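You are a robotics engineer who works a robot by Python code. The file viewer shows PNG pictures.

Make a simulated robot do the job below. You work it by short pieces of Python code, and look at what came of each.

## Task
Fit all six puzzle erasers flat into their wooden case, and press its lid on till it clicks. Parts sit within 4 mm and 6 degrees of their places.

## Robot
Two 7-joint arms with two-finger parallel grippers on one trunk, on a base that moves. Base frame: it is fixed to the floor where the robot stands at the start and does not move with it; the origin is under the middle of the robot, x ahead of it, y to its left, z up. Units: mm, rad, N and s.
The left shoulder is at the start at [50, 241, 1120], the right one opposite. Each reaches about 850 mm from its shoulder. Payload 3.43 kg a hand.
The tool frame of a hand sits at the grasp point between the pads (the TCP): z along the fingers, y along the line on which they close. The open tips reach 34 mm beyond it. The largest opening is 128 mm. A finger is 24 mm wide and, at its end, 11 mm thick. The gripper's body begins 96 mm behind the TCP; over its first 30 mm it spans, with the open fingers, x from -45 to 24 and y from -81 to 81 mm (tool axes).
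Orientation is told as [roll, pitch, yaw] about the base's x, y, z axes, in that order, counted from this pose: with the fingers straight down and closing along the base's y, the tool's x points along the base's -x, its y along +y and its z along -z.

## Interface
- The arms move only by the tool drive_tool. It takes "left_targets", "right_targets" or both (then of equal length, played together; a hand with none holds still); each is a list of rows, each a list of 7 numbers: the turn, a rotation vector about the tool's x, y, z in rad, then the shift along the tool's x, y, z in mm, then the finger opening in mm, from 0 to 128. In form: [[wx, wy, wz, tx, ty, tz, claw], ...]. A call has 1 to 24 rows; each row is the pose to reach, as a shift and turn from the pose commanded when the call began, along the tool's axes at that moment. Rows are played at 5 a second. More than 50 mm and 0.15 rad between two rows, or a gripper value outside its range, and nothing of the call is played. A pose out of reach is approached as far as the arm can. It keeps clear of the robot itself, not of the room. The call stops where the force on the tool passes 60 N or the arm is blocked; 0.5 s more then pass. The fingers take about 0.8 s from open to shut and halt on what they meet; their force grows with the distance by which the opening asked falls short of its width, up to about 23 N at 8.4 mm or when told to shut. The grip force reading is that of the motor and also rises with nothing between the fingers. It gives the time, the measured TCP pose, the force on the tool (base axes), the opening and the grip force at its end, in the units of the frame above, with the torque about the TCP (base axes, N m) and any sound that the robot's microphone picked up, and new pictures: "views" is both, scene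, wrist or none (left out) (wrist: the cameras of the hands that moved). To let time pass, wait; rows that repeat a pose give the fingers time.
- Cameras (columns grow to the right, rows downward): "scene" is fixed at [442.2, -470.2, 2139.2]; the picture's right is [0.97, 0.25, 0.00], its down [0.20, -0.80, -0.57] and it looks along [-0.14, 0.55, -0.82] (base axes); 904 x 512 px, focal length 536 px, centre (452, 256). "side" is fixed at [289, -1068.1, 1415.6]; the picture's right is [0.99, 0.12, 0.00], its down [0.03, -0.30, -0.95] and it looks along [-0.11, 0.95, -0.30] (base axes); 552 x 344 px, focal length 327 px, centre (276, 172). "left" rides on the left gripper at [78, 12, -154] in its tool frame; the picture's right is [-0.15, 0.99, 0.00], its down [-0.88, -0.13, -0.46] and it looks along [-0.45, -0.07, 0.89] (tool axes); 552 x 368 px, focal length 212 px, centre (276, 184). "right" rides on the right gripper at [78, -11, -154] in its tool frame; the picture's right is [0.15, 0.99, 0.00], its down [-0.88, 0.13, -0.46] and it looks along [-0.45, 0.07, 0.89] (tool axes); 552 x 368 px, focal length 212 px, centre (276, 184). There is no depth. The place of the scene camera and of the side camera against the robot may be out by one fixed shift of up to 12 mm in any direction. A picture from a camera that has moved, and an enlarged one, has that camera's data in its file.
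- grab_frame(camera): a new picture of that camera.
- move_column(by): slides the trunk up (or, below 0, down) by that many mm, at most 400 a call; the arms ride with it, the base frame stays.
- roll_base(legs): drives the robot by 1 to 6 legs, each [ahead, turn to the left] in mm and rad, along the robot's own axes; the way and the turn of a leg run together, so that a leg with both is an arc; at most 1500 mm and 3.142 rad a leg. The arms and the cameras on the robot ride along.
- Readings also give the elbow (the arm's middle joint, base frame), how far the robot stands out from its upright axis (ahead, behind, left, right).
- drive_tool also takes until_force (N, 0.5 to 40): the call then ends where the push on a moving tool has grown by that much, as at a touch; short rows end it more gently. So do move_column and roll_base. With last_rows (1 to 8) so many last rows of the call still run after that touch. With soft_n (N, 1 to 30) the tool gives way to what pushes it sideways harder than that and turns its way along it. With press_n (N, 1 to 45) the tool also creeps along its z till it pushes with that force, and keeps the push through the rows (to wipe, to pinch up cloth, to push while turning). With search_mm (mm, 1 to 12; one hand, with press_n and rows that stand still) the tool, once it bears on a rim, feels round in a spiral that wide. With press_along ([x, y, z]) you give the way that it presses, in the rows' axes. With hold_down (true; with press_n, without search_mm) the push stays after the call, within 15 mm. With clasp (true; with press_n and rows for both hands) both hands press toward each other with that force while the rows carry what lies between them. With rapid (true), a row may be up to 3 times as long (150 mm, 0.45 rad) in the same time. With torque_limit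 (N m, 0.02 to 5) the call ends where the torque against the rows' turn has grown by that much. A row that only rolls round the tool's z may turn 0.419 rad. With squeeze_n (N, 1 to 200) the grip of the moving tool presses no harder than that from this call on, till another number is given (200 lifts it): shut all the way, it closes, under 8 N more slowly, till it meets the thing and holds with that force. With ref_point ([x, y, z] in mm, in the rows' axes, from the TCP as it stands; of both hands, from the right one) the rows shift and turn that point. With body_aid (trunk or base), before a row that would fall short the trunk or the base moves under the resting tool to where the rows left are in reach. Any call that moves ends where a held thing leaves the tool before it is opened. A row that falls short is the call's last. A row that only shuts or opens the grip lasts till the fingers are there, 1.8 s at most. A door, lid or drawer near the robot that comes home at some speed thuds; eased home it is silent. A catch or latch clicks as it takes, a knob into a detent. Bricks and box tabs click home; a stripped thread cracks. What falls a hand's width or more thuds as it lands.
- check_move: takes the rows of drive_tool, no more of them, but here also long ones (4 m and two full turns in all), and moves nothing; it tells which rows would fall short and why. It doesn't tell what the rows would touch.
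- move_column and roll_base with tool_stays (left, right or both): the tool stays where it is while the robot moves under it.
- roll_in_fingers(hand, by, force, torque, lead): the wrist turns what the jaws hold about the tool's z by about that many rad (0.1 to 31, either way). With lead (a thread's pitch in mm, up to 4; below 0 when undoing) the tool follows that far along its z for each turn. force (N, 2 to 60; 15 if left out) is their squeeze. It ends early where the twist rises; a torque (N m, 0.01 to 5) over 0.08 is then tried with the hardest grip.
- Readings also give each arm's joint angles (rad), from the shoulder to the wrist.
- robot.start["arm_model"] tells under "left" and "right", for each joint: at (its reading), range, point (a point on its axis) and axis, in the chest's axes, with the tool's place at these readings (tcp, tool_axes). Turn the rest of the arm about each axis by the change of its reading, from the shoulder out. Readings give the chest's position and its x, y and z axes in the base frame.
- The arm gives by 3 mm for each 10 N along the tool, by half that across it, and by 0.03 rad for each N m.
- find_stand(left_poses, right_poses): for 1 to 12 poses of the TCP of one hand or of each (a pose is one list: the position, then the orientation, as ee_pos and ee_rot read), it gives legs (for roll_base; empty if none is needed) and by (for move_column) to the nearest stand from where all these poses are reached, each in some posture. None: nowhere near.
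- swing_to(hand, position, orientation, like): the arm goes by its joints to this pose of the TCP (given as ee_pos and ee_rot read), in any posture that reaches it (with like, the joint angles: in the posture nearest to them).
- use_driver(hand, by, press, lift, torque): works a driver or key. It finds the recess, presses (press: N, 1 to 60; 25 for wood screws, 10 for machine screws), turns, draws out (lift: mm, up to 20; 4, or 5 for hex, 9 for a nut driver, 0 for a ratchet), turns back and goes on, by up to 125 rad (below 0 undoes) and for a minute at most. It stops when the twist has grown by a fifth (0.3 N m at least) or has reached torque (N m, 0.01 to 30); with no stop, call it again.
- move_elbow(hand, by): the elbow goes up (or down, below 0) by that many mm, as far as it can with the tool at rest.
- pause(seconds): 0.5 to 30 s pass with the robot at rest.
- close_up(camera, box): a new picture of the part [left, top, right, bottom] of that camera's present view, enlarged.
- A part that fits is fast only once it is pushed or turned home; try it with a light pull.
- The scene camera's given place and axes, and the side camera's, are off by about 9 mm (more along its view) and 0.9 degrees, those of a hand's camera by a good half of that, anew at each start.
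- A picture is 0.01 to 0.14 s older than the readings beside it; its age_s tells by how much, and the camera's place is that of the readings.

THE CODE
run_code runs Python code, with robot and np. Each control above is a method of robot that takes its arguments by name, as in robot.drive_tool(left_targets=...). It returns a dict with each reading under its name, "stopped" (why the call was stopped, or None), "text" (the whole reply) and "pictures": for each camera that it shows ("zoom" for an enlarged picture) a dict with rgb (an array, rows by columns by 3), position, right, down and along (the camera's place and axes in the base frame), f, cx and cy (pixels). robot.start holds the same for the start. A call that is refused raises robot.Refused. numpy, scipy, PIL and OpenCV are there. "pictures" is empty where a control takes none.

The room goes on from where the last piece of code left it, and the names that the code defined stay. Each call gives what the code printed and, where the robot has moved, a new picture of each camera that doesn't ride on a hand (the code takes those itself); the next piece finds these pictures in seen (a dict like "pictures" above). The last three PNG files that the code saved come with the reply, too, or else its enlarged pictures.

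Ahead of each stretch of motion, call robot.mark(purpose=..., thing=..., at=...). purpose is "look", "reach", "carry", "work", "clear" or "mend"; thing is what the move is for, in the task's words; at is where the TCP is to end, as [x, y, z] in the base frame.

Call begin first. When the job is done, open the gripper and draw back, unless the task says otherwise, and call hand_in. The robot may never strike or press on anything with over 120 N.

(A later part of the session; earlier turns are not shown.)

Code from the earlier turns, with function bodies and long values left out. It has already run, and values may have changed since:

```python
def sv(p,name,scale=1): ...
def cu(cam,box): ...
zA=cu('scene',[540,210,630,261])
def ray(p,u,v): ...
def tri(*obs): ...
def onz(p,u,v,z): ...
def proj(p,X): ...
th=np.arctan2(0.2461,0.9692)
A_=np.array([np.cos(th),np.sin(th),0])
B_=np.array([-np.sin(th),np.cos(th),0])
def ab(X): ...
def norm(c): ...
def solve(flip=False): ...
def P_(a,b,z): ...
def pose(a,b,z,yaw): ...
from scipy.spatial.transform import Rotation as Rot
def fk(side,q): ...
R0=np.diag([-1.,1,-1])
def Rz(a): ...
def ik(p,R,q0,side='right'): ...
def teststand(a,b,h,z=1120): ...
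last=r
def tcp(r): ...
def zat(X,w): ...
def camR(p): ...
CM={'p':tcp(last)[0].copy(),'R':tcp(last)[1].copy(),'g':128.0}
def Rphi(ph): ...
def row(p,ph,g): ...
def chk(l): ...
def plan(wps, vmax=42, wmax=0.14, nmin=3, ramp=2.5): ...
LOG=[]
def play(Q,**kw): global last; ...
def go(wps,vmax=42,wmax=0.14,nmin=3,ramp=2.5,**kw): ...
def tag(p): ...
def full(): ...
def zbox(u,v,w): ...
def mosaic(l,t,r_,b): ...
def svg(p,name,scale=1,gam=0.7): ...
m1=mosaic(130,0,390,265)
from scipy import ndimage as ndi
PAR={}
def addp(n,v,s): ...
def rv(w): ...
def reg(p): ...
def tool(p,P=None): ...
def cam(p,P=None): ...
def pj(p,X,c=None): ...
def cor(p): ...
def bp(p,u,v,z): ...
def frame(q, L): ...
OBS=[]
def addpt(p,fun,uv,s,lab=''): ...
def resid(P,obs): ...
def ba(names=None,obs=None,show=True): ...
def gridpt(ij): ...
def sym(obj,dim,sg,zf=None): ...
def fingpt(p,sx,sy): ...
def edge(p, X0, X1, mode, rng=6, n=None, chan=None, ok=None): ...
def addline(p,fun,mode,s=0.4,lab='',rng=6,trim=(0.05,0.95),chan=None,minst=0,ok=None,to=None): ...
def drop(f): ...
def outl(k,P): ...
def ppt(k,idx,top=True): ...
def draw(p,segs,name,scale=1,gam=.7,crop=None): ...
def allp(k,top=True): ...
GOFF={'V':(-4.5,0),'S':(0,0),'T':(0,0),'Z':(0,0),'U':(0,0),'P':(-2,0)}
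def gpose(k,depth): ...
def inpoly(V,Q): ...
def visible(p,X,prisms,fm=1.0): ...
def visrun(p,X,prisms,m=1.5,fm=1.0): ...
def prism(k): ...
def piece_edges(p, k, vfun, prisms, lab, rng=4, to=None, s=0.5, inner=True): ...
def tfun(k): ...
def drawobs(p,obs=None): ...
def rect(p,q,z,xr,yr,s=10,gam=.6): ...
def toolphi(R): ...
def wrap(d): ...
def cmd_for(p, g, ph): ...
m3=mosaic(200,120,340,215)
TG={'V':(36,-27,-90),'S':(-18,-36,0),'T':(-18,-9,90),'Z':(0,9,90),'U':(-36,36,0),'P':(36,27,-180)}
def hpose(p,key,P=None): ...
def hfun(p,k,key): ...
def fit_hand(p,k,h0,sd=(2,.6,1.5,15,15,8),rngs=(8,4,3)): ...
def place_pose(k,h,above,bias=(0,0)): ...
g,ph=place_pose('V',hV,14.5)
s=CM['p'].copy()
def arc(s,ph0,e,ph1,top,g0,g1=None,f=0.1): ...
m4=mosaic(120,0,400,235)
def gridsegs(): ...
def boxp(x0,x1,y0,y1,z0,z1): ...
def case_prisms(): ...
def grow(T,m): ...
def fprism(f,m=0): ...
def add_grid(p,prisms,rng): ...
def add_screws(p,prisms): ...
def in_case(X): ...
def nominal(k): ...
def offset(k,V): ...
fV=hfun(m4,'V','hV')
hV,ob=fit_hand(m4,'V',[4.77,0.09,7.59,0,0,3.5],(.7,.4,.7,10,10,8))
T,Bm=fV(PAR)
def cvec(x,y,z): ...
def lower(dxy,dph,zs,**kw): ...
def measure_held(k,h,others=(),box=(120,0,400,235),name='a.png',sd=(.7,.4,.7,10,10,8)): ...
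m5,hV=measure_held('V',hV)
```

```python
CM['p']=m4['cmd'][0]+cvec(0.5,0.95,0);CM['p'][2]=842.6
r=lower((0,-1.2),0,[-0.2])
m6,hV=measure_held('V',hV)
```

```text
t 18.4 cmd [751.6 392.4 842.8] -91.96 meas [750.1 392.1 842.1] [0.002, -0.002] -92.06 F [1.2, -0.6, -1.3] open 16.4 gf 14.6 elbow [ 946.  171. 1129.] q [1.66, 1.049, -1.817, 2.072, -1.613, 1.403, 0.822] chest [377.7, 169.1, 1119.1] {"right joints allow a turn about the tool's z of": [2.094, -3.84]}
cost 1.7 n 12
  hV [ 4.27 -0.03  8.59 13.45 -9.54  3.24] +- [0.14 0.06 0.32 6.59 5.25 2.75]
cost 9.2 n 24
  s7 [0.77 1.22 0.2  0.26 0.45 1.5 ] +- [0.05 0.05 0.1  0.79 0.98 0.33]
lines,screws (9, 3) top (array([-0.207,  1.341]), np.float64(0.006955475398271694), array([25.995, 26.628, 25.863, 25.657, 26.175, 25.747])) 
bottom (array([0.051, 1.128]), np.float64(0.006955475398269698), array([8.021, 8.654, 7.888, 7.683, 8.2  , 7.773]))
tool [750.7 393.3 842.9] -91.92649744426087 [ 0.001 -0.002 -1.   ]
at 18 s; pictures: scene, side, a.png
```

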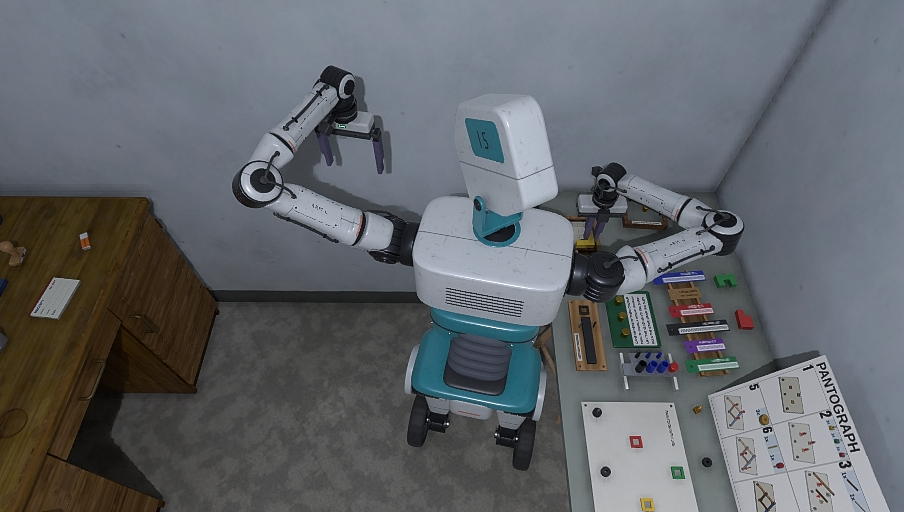

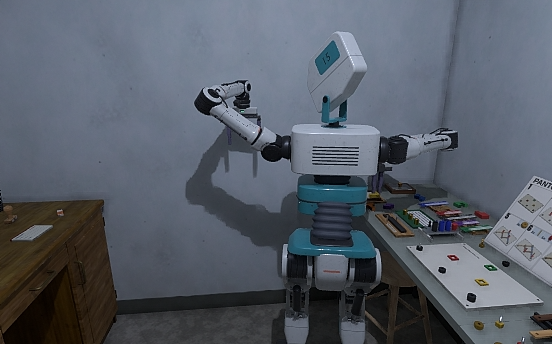

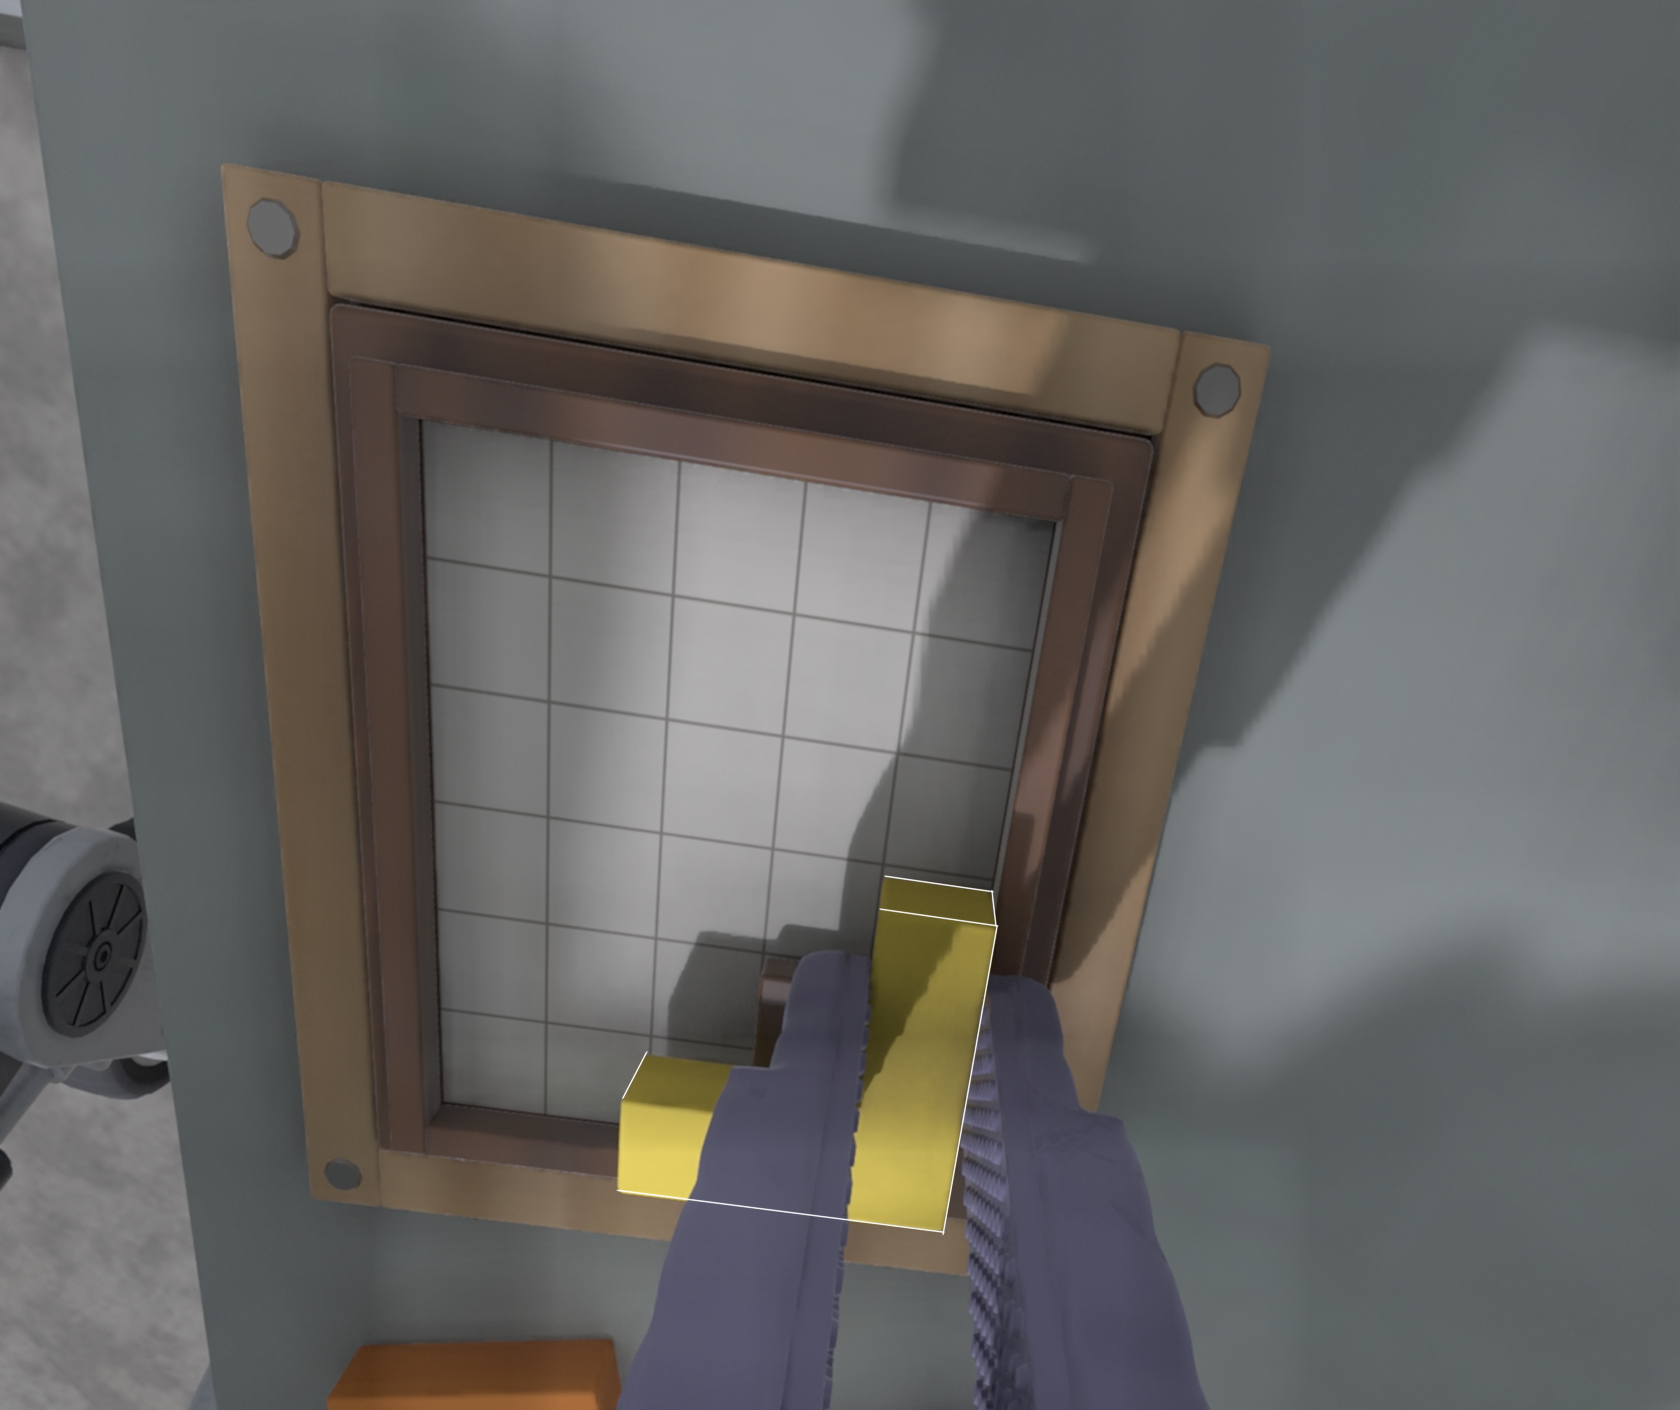

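```python
r=lower((0,-0.1),0,[0.1,0.5,1.3,2.6,4.2,5.8,7.0,7.8],until_force=3)
m7,hV=measure_held('V',hV)
```

```text
t 20.3 cmd [751.6 392.3 835. ] -91.96 meas [750.5 392.2 836.4] [0.0, 0.001] -91.88 F [-0.8, -0.6, 0.1] open 16.4 gf 14.7 elbow [ 944.  172. 1128.] q [1.642, 1.049, -1.822, 2.068, -1.632, 1.389, 0.822] chest [377.7, 169.1, 1119.2] {"right joints allow a turn about the tool's z of": [2.094, -3.84]}
cost 7.3 n 10
  hV [ 3.77 -0.03  9.54 14.05 -1.8   9.46] +- [0.15 0.06 0.34 8.37 5.38 2.97]
cost 17.8 n 24
  s8 [ 1.36  1.02 -0.38  0.9  -0.89 -0.09] +- [0.05 0.05 0.1  0.76 0.98 0.34]
lines,screws (9, 3) top (array([0.536, 1.263]), np.float64(0.34148566301976213), array([19.76 , 19.875, 19.035, 18.998, 19.565, 19.488])) 
bottom (array([0.82 , 1.226]), np.float64(0.3414856630197613), array([1.785, 1.899, 1.06 , 1.023, 1.59 , 1.512]))
tool [751.4 392.7 835.5] -91.94903452052664 [ 0.002  0.    -1.   ]
at 20 s; pictures: scene, side, a.png
```

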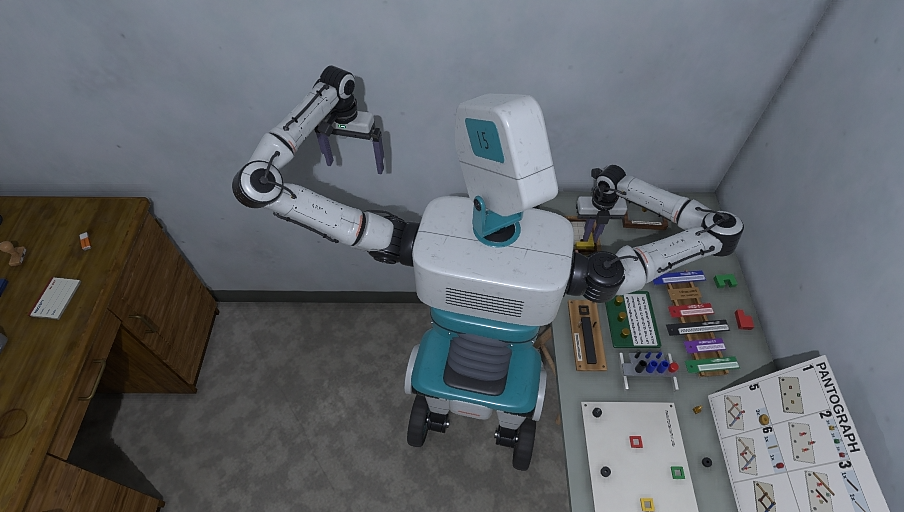

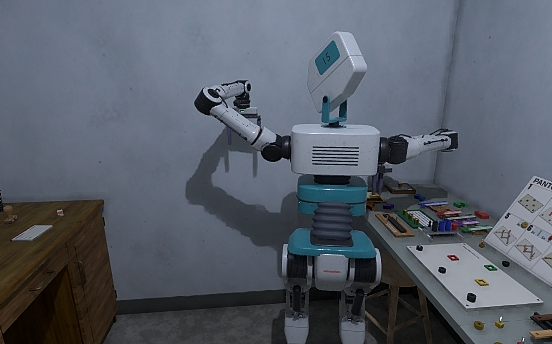

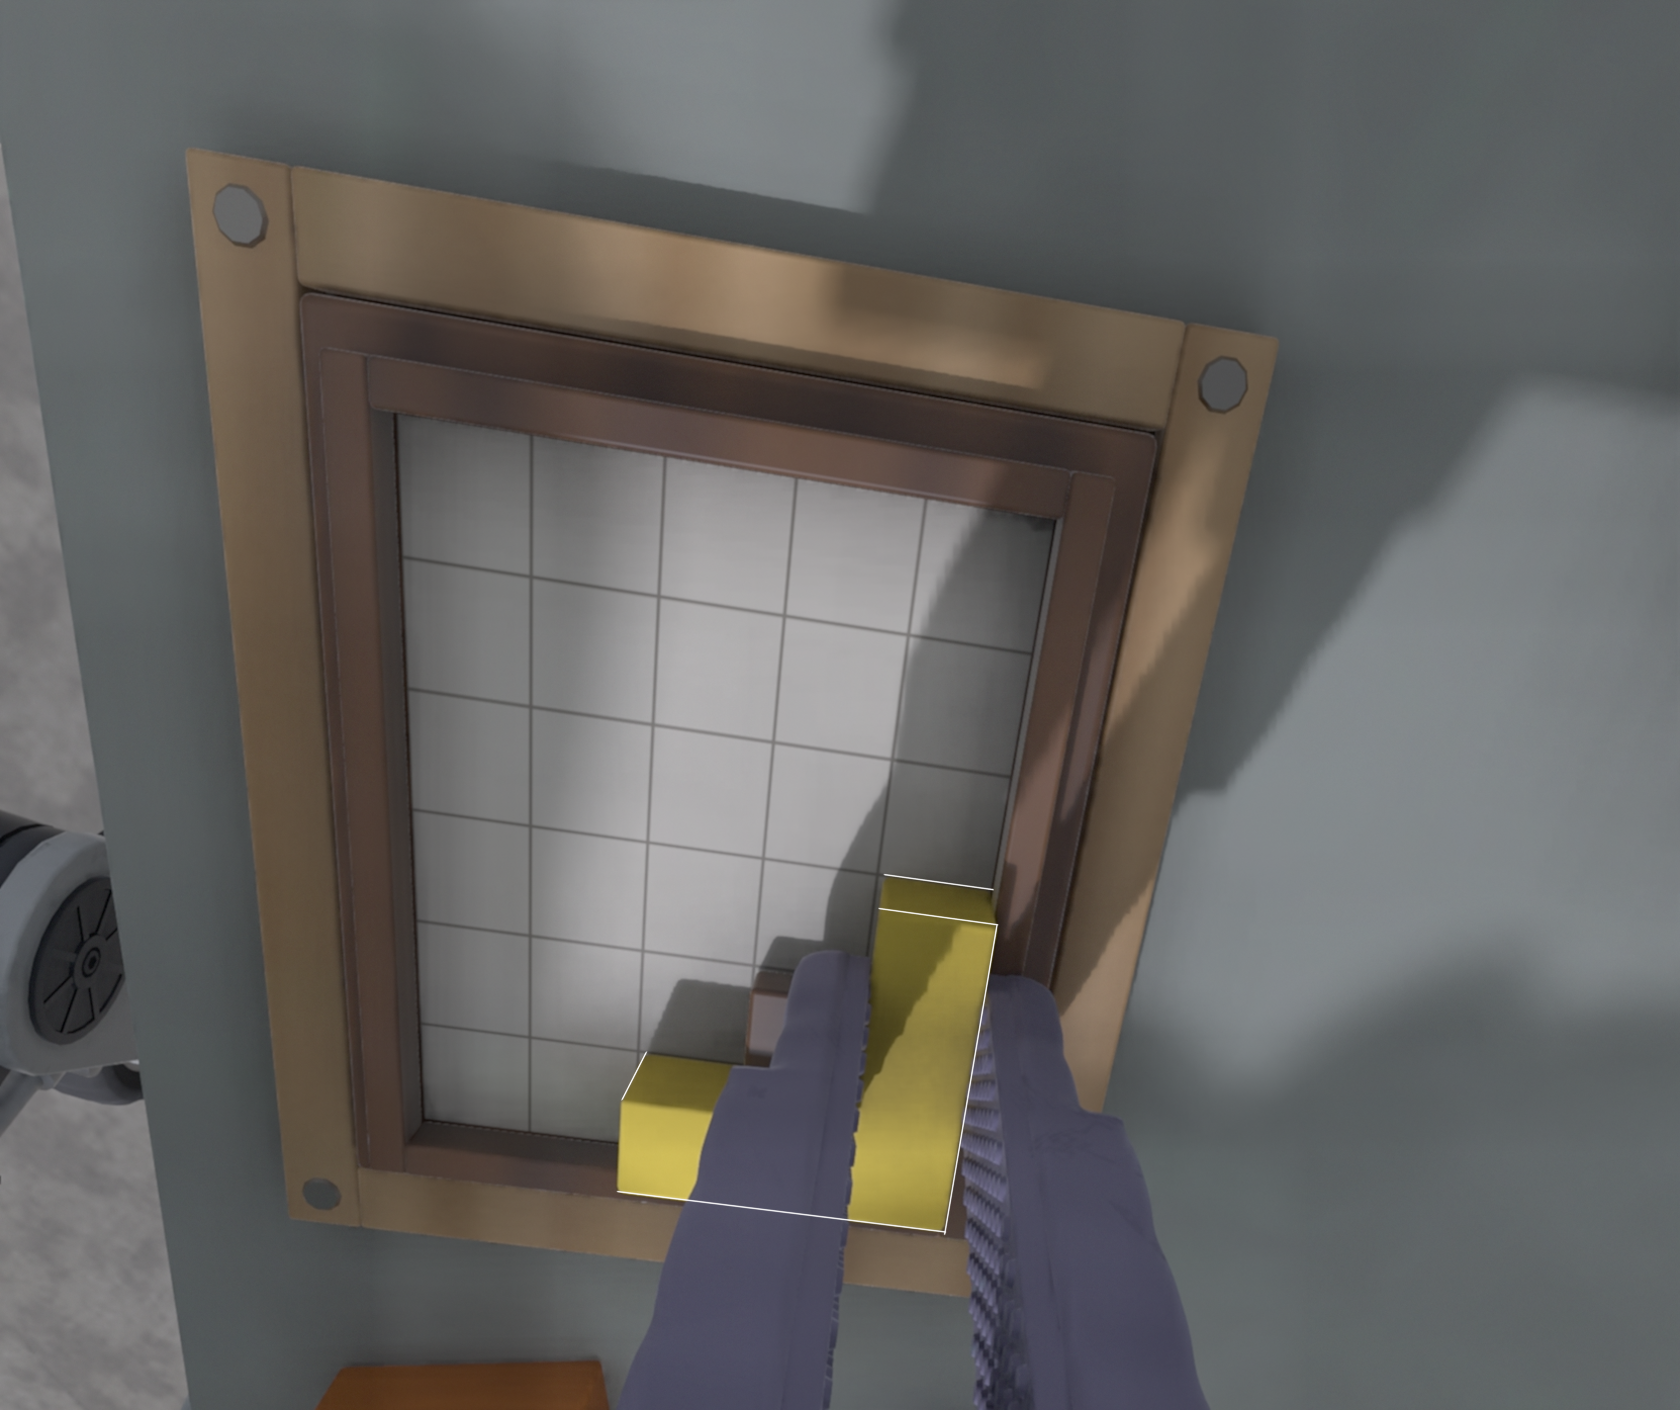

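```python
robot.mark(purpose='clear',thing='yellow puzzle eraser',at=(CM['p']+[0,0,90]).tolist())
play(np.array([np.r_[CM['p'],CM['phi'],27]]))
m8=mosaic(120,0,400,235)
def cfun(k):
    def f(P):
        x,y,r_=TG[k];c=P['c'+k];o=outl(k,P)@Rz(np.radians(r_+c[2]))[:2,:2].T+[x+c[0],y+c[1]]
        Bm=frame(P['case'],np.c_[o,np.full(len(o),c[3])]);return Bm+[0,0,P['ph'][0]],Bm
    return f
addp('cV',[.4,.4,0,0],[1,1,1,.05])
for r_ in (9,3):
    add_grid(m8,[fprism(cfun('V'),1.5)],r_),add_screws(m8,[fprism(cfun('V'),1.5)]);ba([reg(m8)],[o for o in OBS if o[0] is m8],show=False)
for r_ in (6,3):
    drop(lambda o:o[0] is m8 and o[5]=='cV');print(piece_edges(m8,'V',cfun('V'),[fprism(cfun('V'))]+case_prisms(),'cV',r_));ba(['cV'],[o for o in OBS if o[5]=='cV'])
print('tool',ab(tool(m8)[0]))
draw(m8,drawobs(m8),'a.png',2,crop=(500,780,1150,1350))
chk([(751,392,870,-92),(764,273,860,-14),(764,273,824,-14),(764,273,865,-14),(697,380,865,-2),(674,275,865,8),(674,275,824,8),(674,275,875,8),(697,407,875,88)])
```

```text
t 21.1 cmd [751.6 392.3 835. ] -91.96 meas [750.6 392.1 836.4] [-0.001, 0.0] -91.94 F [0.0, 0.6, 0.4] open 27.1 gf 0.2 elbow [ 944.  172. 1128.] q [1.642, 1.051, -1.822, 2.068, -1.632, 1.389, 0.822] chest [377.7, 169.2, 1119.1] {'left_mean force': [0.2, -0.05, -0.05], 'right_mean force': [-0.15, -0.21, 0.11], "right joints allow a turn about the tool's z of": [2.094, -3.84]}
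5
cost 7.8 n 10
  cV [ 0.78  0.85 -0.04  0.  ] +- [0.05 0.06 0.16 0.05]
4
cost 7.9 n 8
  cV [0.77 0.84 0.03 0.  ] +- [0.06 0.06 0.2  0.05]
tool [751.4 392.7 835.4]
right hand would fall short: row 6, 7, 8 (row 6: joint 4 at its end (1 is at the shoulder); short by 14.0 mm and 0.017 rad; another posture of the arm reaches the last pose; with body_aid the robot looks for a place from which the rows are in reach)
at 21 s; pictures: scene, side, a.png
```

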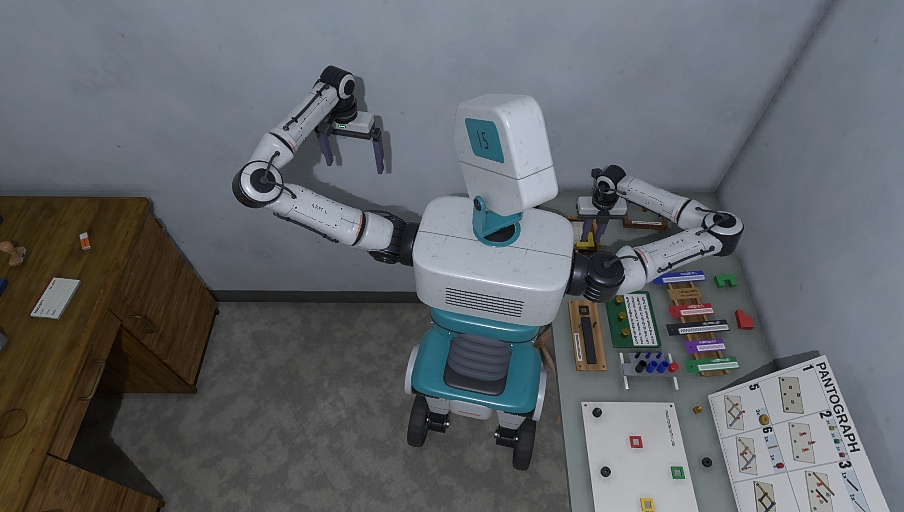

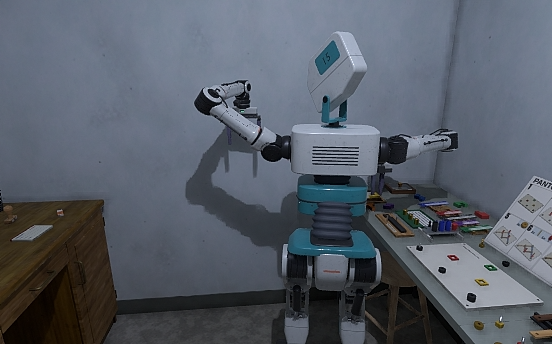

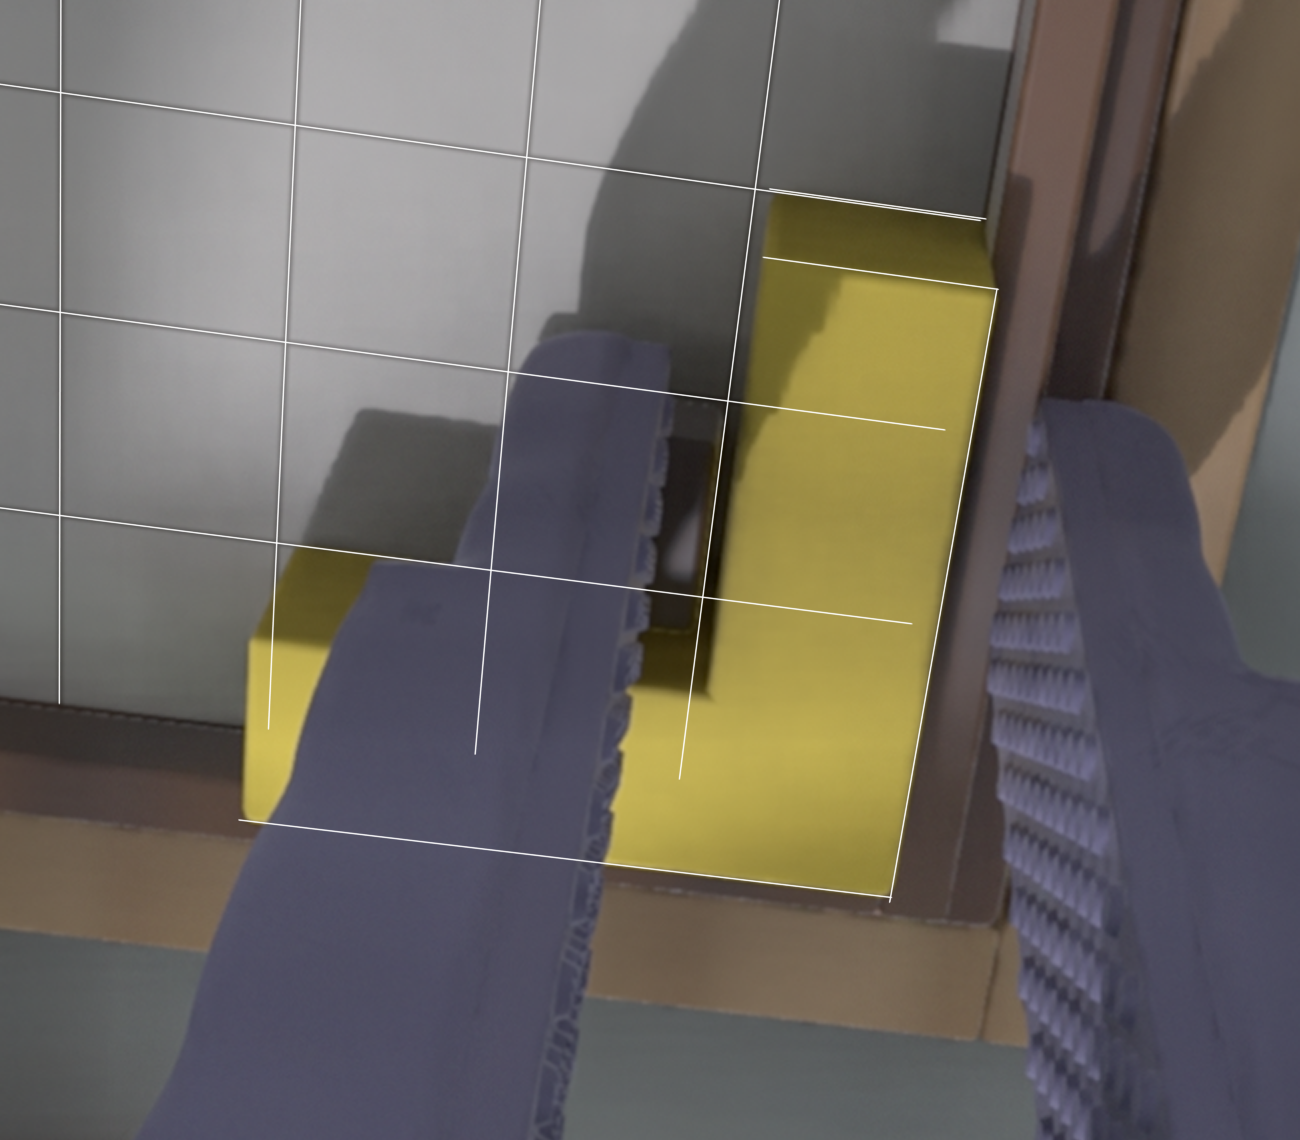

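```python
def jac(r):
    q=np.array(r['right_joint angles']);C=np.array(r['chest axes']).T;Tm=np.stack([A_,B_,[0,0,1]])@C
    def tip(q): t,R,_=fk('right',q);return t+R@[0,0,34],R
    t0,R_=tip(q);J=[]
    for i in range(7):
        d=q.copy();d[i]+=1e-3;t1,R1=tip(d);J.append(np.r_[Tm@(t1-t0),Tm@Rot.from_matrix(R1@R_.T).as_rotvec()*1e3])
    return np.array(J).T
J=jac(last);print(J);print(np.linalg.pinv(J)[:,:3].T)
for i,(c,r_) in enumerate(LOG):
    t,R,_=fk('right',np.array(r_['right_joint angles']));C=np.array(r_['chest axes']).T
    print(i+1,ab(c['p']),ab(np.array(r_['right_ee_pos'])),ab(C@t+r_['chest position']),r_['chest axes'][0],r_['chest axes'][2])
r=robot.move_column(by=100);last=r;LOG.append((dict(CM),r));print(r['text'])
CM['p']=CM['p']+[0,0,100]
m9=mosaic(160,30,370,200)
for r_ in (10,3):
    print(add_grid(m9,[fprism(cfun('V'),1.5)],r_),add_screws(m9,[fprism(cfun('V'),1.5)]));ba([reg(m9)],[o for o in OBS if o[0] is m9],show=r_==3)
def fit_placed(p,ks,extra=(),fresh=True,rngs=(6,3)):
    for k in ks:
        for r_ in rngs:
            drop(lambda o:o[5]=='c'+k and (fresh or o[0] is p))
            n=piece_edges(p,k,cfun(k),[fprism(cfun(o),0 if o==k else 0.3) for o in ks]+case_prisms()+list(extra),'c'+k,r_)
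            if n: ba(['c'+k],[o for o in OBS if o[5]=='c'+k],show=(r_==rngs[-1]))
fit_placed(m9,'V')
print('tool',ab(tool(m9)[0]),ab(CM['p']))
draw(m9,drawobs(m9),'a.png')
```

```text
[[ 0.073  0.306 -0.102 -0.274 -0.187  0.191 -0.   ]
 [ 0.31  -0.092  0.309 -0.219 -0.188 -0.191  0.   ]
 [ 0.343 -0.001  0.288  0.014 -0.     0.001 -0.   ]
 [ 0.973  0.016  0.958 -0.087 -0.696 -0.706  0.002]
 [-0.229  0.069  0.283  0.171  0.694 -0.708 -0.   ]
 [-0.    -0.997  0.035  0.981 -0.182 -0.001 -1.   ]]
[[ 0.181  2.282 -0.15  -1.114  0.198  0.03  -3.411]
 [-0.168 -2.607  0.371 -3.769  0.829 -0.147 -1.237]
 [ 1.923  0.414  1.159  0.555  2.111  2.084 -0.215]]
1 [800. 452. 925.] [799.1 450.8 924.3] [799.6 451.9 922.9] [-0.0175, 0.9998, 0.0] [0.0, 0.0, 1.0]
2 [1105.5  358.5  846.3] [1105.9  358.8  845.2] [1105.1  358.3  845.7] [-0.0174, 0.9998, 0.0001] [0.0, -0.0001, 1.0]
3 [1104.2  360.5  823.6] [1104.1  360.1  822.5] [1103.8  360.7  821.5] [-0.0174, 0.9998, 0.0] [0.0, 0.0, 1.0]
4 [1104.2  360.5  823.6] [1104.   360.1  822.5] [1103.6  360.3  821.6] [-0.0174, 0.9998, 0.0] [0.0, 0.0, 1.0]
5 [751.1 392.6 849.5] [749.9 391.7 848.2] [749.6 391.1 847. ] [-0.0174, 0.9998, 0.0] [0.0001, 0.0, 1.0]
6 [750.  392.1 842.1] [750.  392.1 842.1] [749.7 393.5 842.2] [-0.0175, 0.9998, 0.0001] [0.0, -0.0001, 1.0]
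7 [751.6 392.4 842.8] [750.1 392.1 842.1] [749.5 393.4 842.1] [-0.0175, 0.9998, 0.0] [0.0, 0.0, 1.0]
8 [751.6 392.3 835. ] [750.5 392.2 836.4] [750.7 393.4 834.6] [-0.0174, 0.9998, 0.0] [0.0, 0.0, 1.0]
9 [751.6 392.3 835. ] [750.6 392.1 836.4] [751.3 393.3 834.5] [-0.0175, 0.9998, 0.0] [0.0, 0.0, 1.0]
time_s: 22.9
left_ee_pos: [-32.9, 450.0, 1212.5]
left_ee_rot: [-0.001, 0.0, 1.588]
left_ft_force: [-0.4, 0.5, 0.2]
left_torque: [-0.03, -0.03, 0.03]
left_opening: 128.1
left_grasp_force: 0.0
left_joint angles: [0.36, 2.236, 0.002, 1.977, 2.309, -1.669, 0.319]
left_elbow: [-107.3, 159.3, 1406.9]
right_ee_pos: [631.5, 564.9, 936.0]
right_ee_rot: [-0.001, 0.0, -1.356]
right_ft_force: [-0.4, -0.2, 0.0]
right_torque: [0.02, 0.01, 0.02]
right_opening: 27.1
right_grasp_force: 0.1
right_joint angles: [1.637, 1.052, -1.82, 2.07, -1.635, 1.389, 0.822]
right_elbow: [874.7, 401.0, 1226.0]
trunk travel left (down, up): [-391.0, 10.0]
robot x, y, heading: [374.3, 168.4, 1.586]
stands out: [489.0, 280.0, 556.0, 566.0]
chest position: [377.4, 168.2, 1220.3]
chest axes: [[-0.0174, 0.9998, -0.0001], [-0.9998, -0.0174, 0.0], [0.0, 0.0001, 1.0]]
9 3
9 3
cost 21.6 n 24
  s10 [ 0.23  0.53 -1.28  1.37 -0.95 -0.85] +- [0.16 0.15 0.16 1.02 1.1  0.48]
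cost 3.0 n 16
  cV [ 0.97  0.8  -0.02 -0.  ] +- [0.06 0.06 0.15 0.05]
tool [751.5 392.  934.6] [751.6 392.3 935. ]
at 23 s; pictures: scene, side, a.png
```

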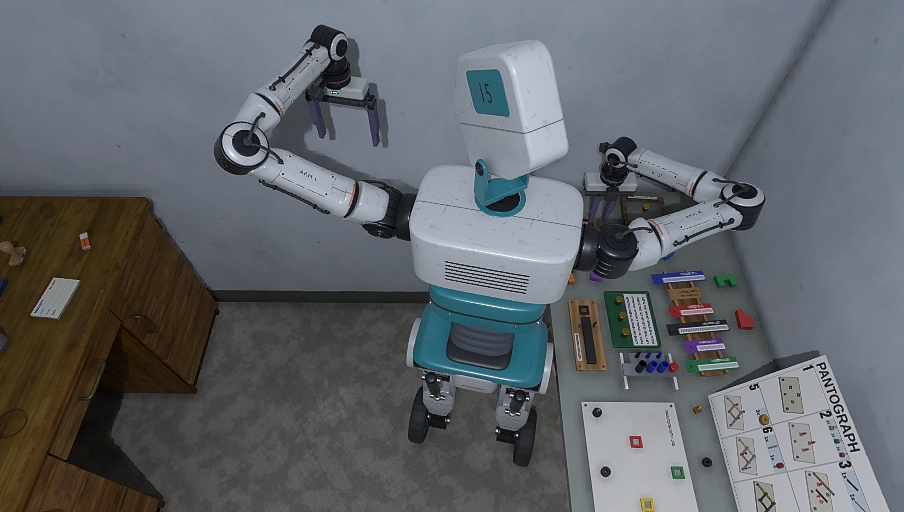

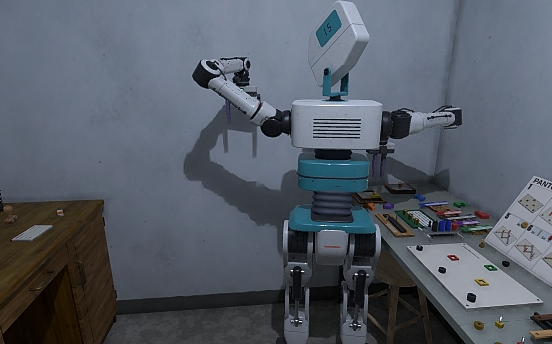

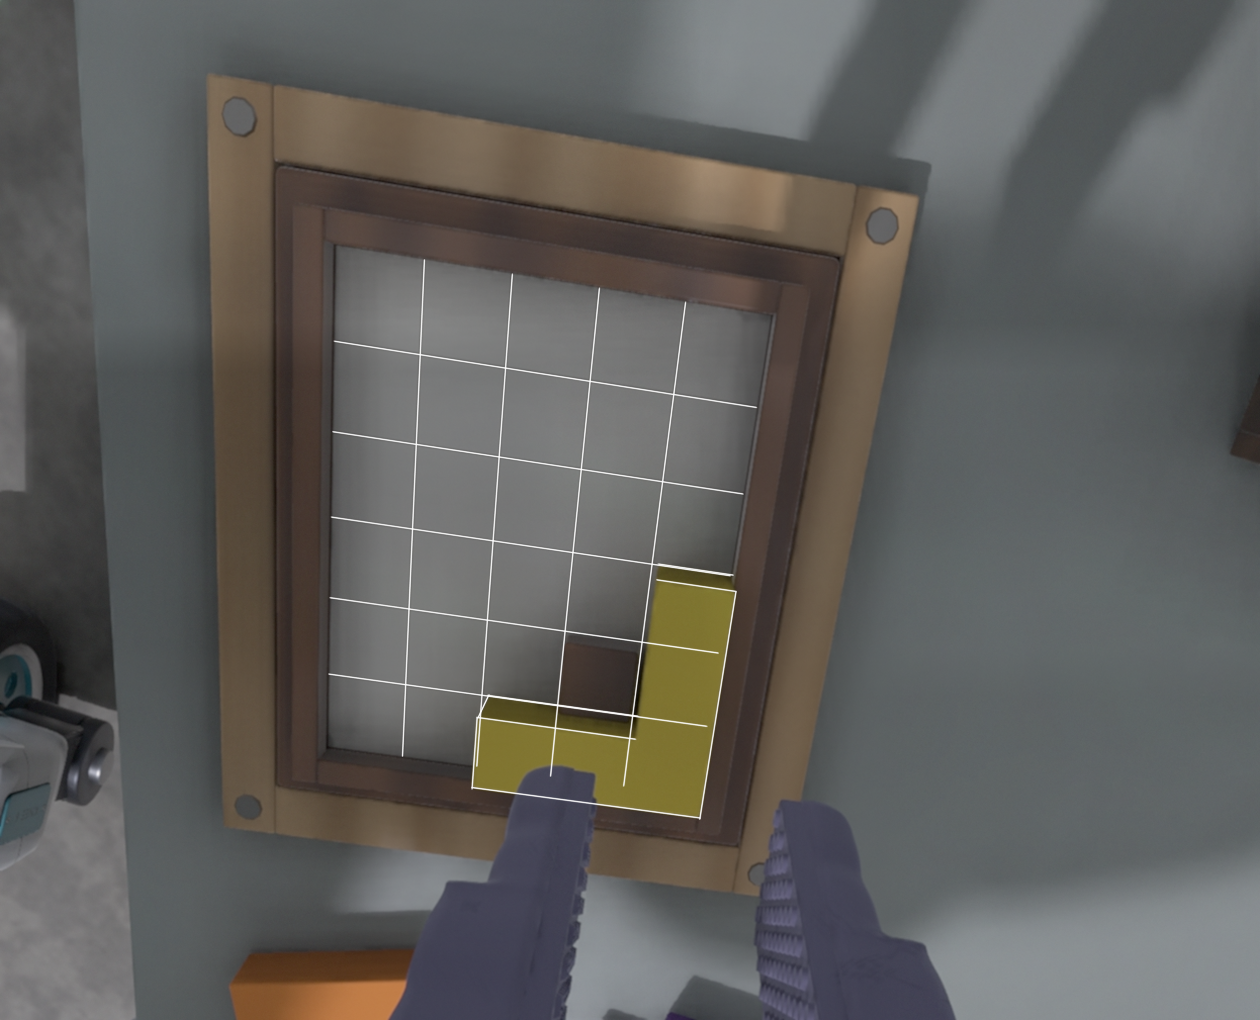

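```python
GOFF['S']=(-3,0)
g,ph=gpose('S',7)
robot.mark(purpose='reach',thing='purple puzzle eraser',at=g.tolist())
Q=plan([(g+[0,0,22],ph,54)]);print(robot.check_move(right_targets=[row(x[:3],x[3],x[4]) for x in Q])['text'])
play(Q)
def measure_table(k,box=(200,110,350,215),name='a.png'):
    p=mosaic(*box);s=reg(p)
    for r_ in (14,6,3):
        drop(lambda o:o[0] is p);n=piece_edges(p,k,tfun(k),[prism(k)],'e'+k,r_)
        ba([s,k],[o for o in OBS if o[5]=='e'+k],show=r_==3)
    print(n,'edges; tool',ab(tool(p)[0]),toolphi(tool(p)[1]));draw(p,drawobs(p),name,1.5);return p
pS=measure_table('S')
```

```text
every row is in reach
t 26.0 cmd [760.5 273.3 845.9] -14.34 meas [760.2 272.4 845.9] [0.001, 0.0] -14.19 F [0.6, 0.7, -1.2] open 53.3 gf 0.1 elbow [ 963.   86. 1202.] q [1.463, 1.323, -2.044, 2.351, -2.021, 1.192, -0.431] chest [377.4, 168.1, 1220.2] {"right joints allow a turn about the tool's z of": [3.491, -2.618]}
cost 33.8 n 86
  s11 [-0.66  0.63  0.38 -0.    0.46 -0.32] +- [0.13 0.08 0.26 1.18 1.16 1.1 ]
  S [763.39 272.55 -14.31] +- [0.03 0.02 0.07]
10 edges; tool [760.5 272.9 846.4] -14.261829184732857
at 26 s; pictures: scene, side, a.png
```

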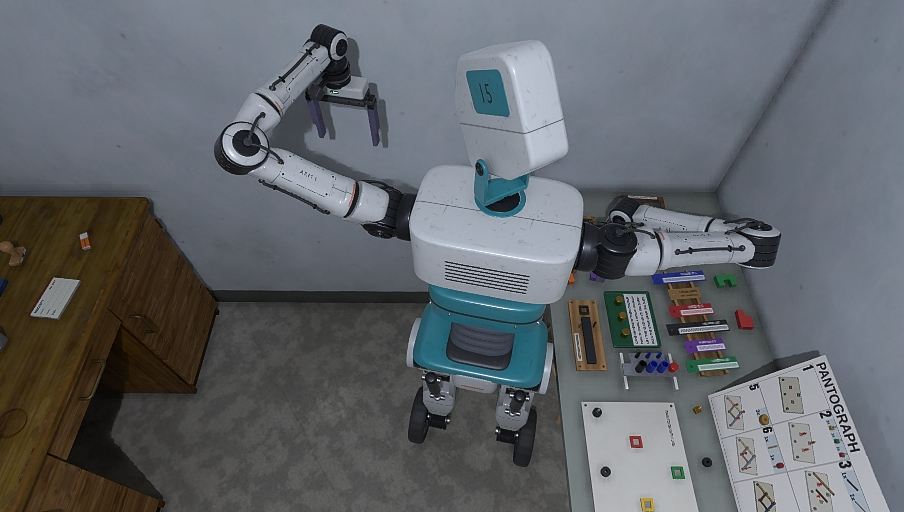

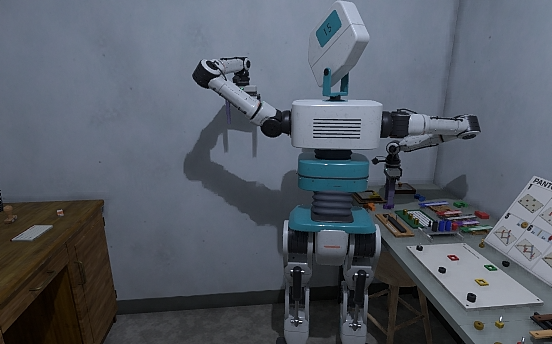

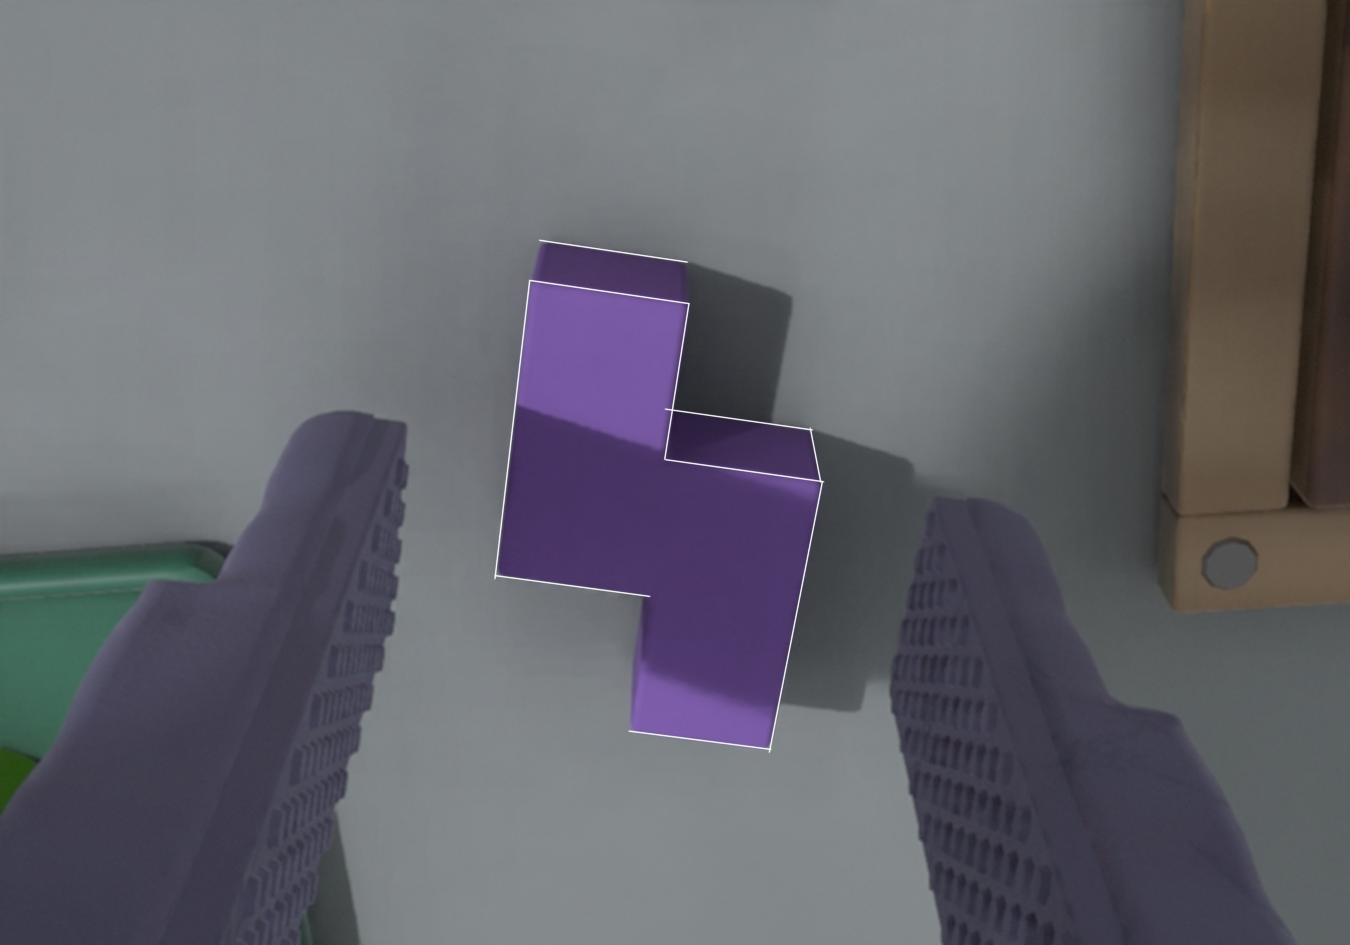

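```python
WID={'S':35.3,'T':53.3,'Z':53.3,'U':35.3,'P':53.3}
NAME={'S':'purple','T':'orange','Z':'blue','U':'green','P':'red'}
def grasp(k,p,depth):
    g,ph=cmd_for(p,*gpose(k,depth));Q=plan([(g,ph,WID[k]+10)],vmax=14,ramp=1.5)
    play(np.vstack([Q,np.r_[g,ph,0]]),squeeze_n=16)
    m=mosaic(200,110,350,215)
    h,ob=fit_hand(m,k,[-GOFF[k][0],0,depth,0,0,0],(1.5,.6,.7,4,4,10));draw(m,drawobs(m,ob),'b.png',1.5)
    return m,h
def carry(k,h,above,bias,top=885,tail=(9.5,5,2,0),lead=16):
    g,ph=place_pose(k,h,above,bias)
    robot.mark(purpose='carry',thing=NAME[k]+' puzzle eraser',at=place_pose(k,h,0)[0].tolist())
    Q=plan(arc(CM['p'].copy(),CM['phi'],g+[0,0,lead],ph,top,0))
    Q=np.vstack([Q]+[np.r_[g+[0,0,z],ph,0] for z in tail])
    t=robot.check_move(right_targets=[row(x[:3],x[3],x[4]) for x in Q[np.unique(np.linspace(0,len(Q)-1,24).round().astype(int))]])['text'];print(len(Q),t);assert 'every row' in t
    return Q
_old_add=add_screws
def add_screws(p,prisms):
    n=_old_add(p,prisms);key='w%d'%p['stop']
    if key not in PAR: addp(key,[0,0,0],[.3,.3,.2])
    for i,o in enumerate(OBS):
        if o[0] is p and o[5]=='sc':
            L=in_case(o[1](PAR))
            OBS[i]=(p,(lambda P,L=L:frame(P['case']+[P[key][0],P[key][1],0,P[key][2]],L)),*o[2:])
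    return n
def locate(p,pr,rngs=(10,3)):
    for r_ in rngs:
        n=add_grid(p,pr,r_),add_screws(p,pr)
        ba([reg(p),'w%d'%p['stop']],[o for o in OBS if o[0] is p and o[5] in('g','sc','rim')],show=(r_==rngs[-1]))
    t,R=tool(p);print('lines,screws',n,'tool',ab(t),round(toolphi(R),2),R[:,2],'tip err',ab(t+R@[0,0,34]+[0,0,34]-p['cmd'][0]))
def measure_held(k,h,others=(),box=(120,0,400,235),name='a.png',sd=(.3,.2,.2,8,8,5)):
    p=mosaic(*box);h,ob=fit_hand(p,k,h,sd);f=hfun(p,k,'h'+k)
    locate(p,[fprism(f,1.5)]+[fprism(cfun(o),1.0) for o in others])
    T,Bm=f(PAR);print('top',offset(k,T)[:2],'\nbottom',offset(k,Bm))
    draw(p,drawobs(p,ob)+[(cfun(o)(PAR)[0],(0,255,255)) for o in others],name)
    return p,h
gS,hS=grasp('S',pS,7)
assert abs(hS[2]-7)<1.5 and abs(hS[0]-3)<1.5 and 33<last['right_opening']<36
play(carry('S',hS,11.5,(0.1,2.2),top=872))
p1,h1=measure_held('S',hS,'V',box=(190,60,480,250))
```

```text
t 28.4 cmd [760.5 273.6 823.5] -14.39 meas [758.6 272.6 822.2] [-0.001, -0.002] -14.19 F [-0.2, 0.0, -0.8] open 34.9 gf 13.6 elbow [ 960.   96. 1192.] q [1.403, 1.281, -2.061, 2.304, -2.077, 1.141, -0.405] chest [377.4, 168.1, 1220.2] {"right joints allow a turn about the tool's z of": [3.491, -2.618]}
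cost 16.9 n 18
  hS [ 3.75 -0.08  7.58  1.99 -3.91  0.96] +- [0.12 0.04 0.25 3.66 3.04 1.71]
11 every row is in reach
t 30.9 cmd [692.9 382.7 847.2] -1.8 meas [691.1 382.3 848.2] [-0.001, 0.004] -2.04 F [-0.3, -0.6, -0.4] open 34.9 gf 13.4 elbow [ 922.  222. 1194.] q [1.494, 0.864, -1.955, 2.059, -1.834, 1.206, -0.513] chest [377.5, 168.8, 1218.0] {"right joints allow a turn about the tool's z of": [3.491, -2.443]}
cost 5.6 n 18
  hS [ 3.72 -0.05  7.76  1.63 -6.75 -1.28] +- [0.08 0.03 0.16 5.93 4.   1.53]
cost 3.7 n 18
  s13 [ 0.35  0.98  0.14  0.46 -0.1  -0.73] +- [0.1  0.06 0.16 1.1  1.15 0.67]
  w13 [-0.02 -0.13 -0.07] +- [0.07 0.08 0.05]
lines,screws (7, 2) tool [692.  382.8 847.9] -2.09 [-0.004 -0.001 -1.   ] tip err [-1.   0.2  0.7]
top (array([-0.918,  2.368]), np.float64(-0.4148587077202333)) 
bottom (array([-0.868,  2.398]), np.float64(-0.4148587077202389), array([12.38 , 12.477, 12.449, 12.399, 12.37 , 12.272, 12.301, 12.351]))
at 31 s; pictures: scene, side, b.png, a.png
```

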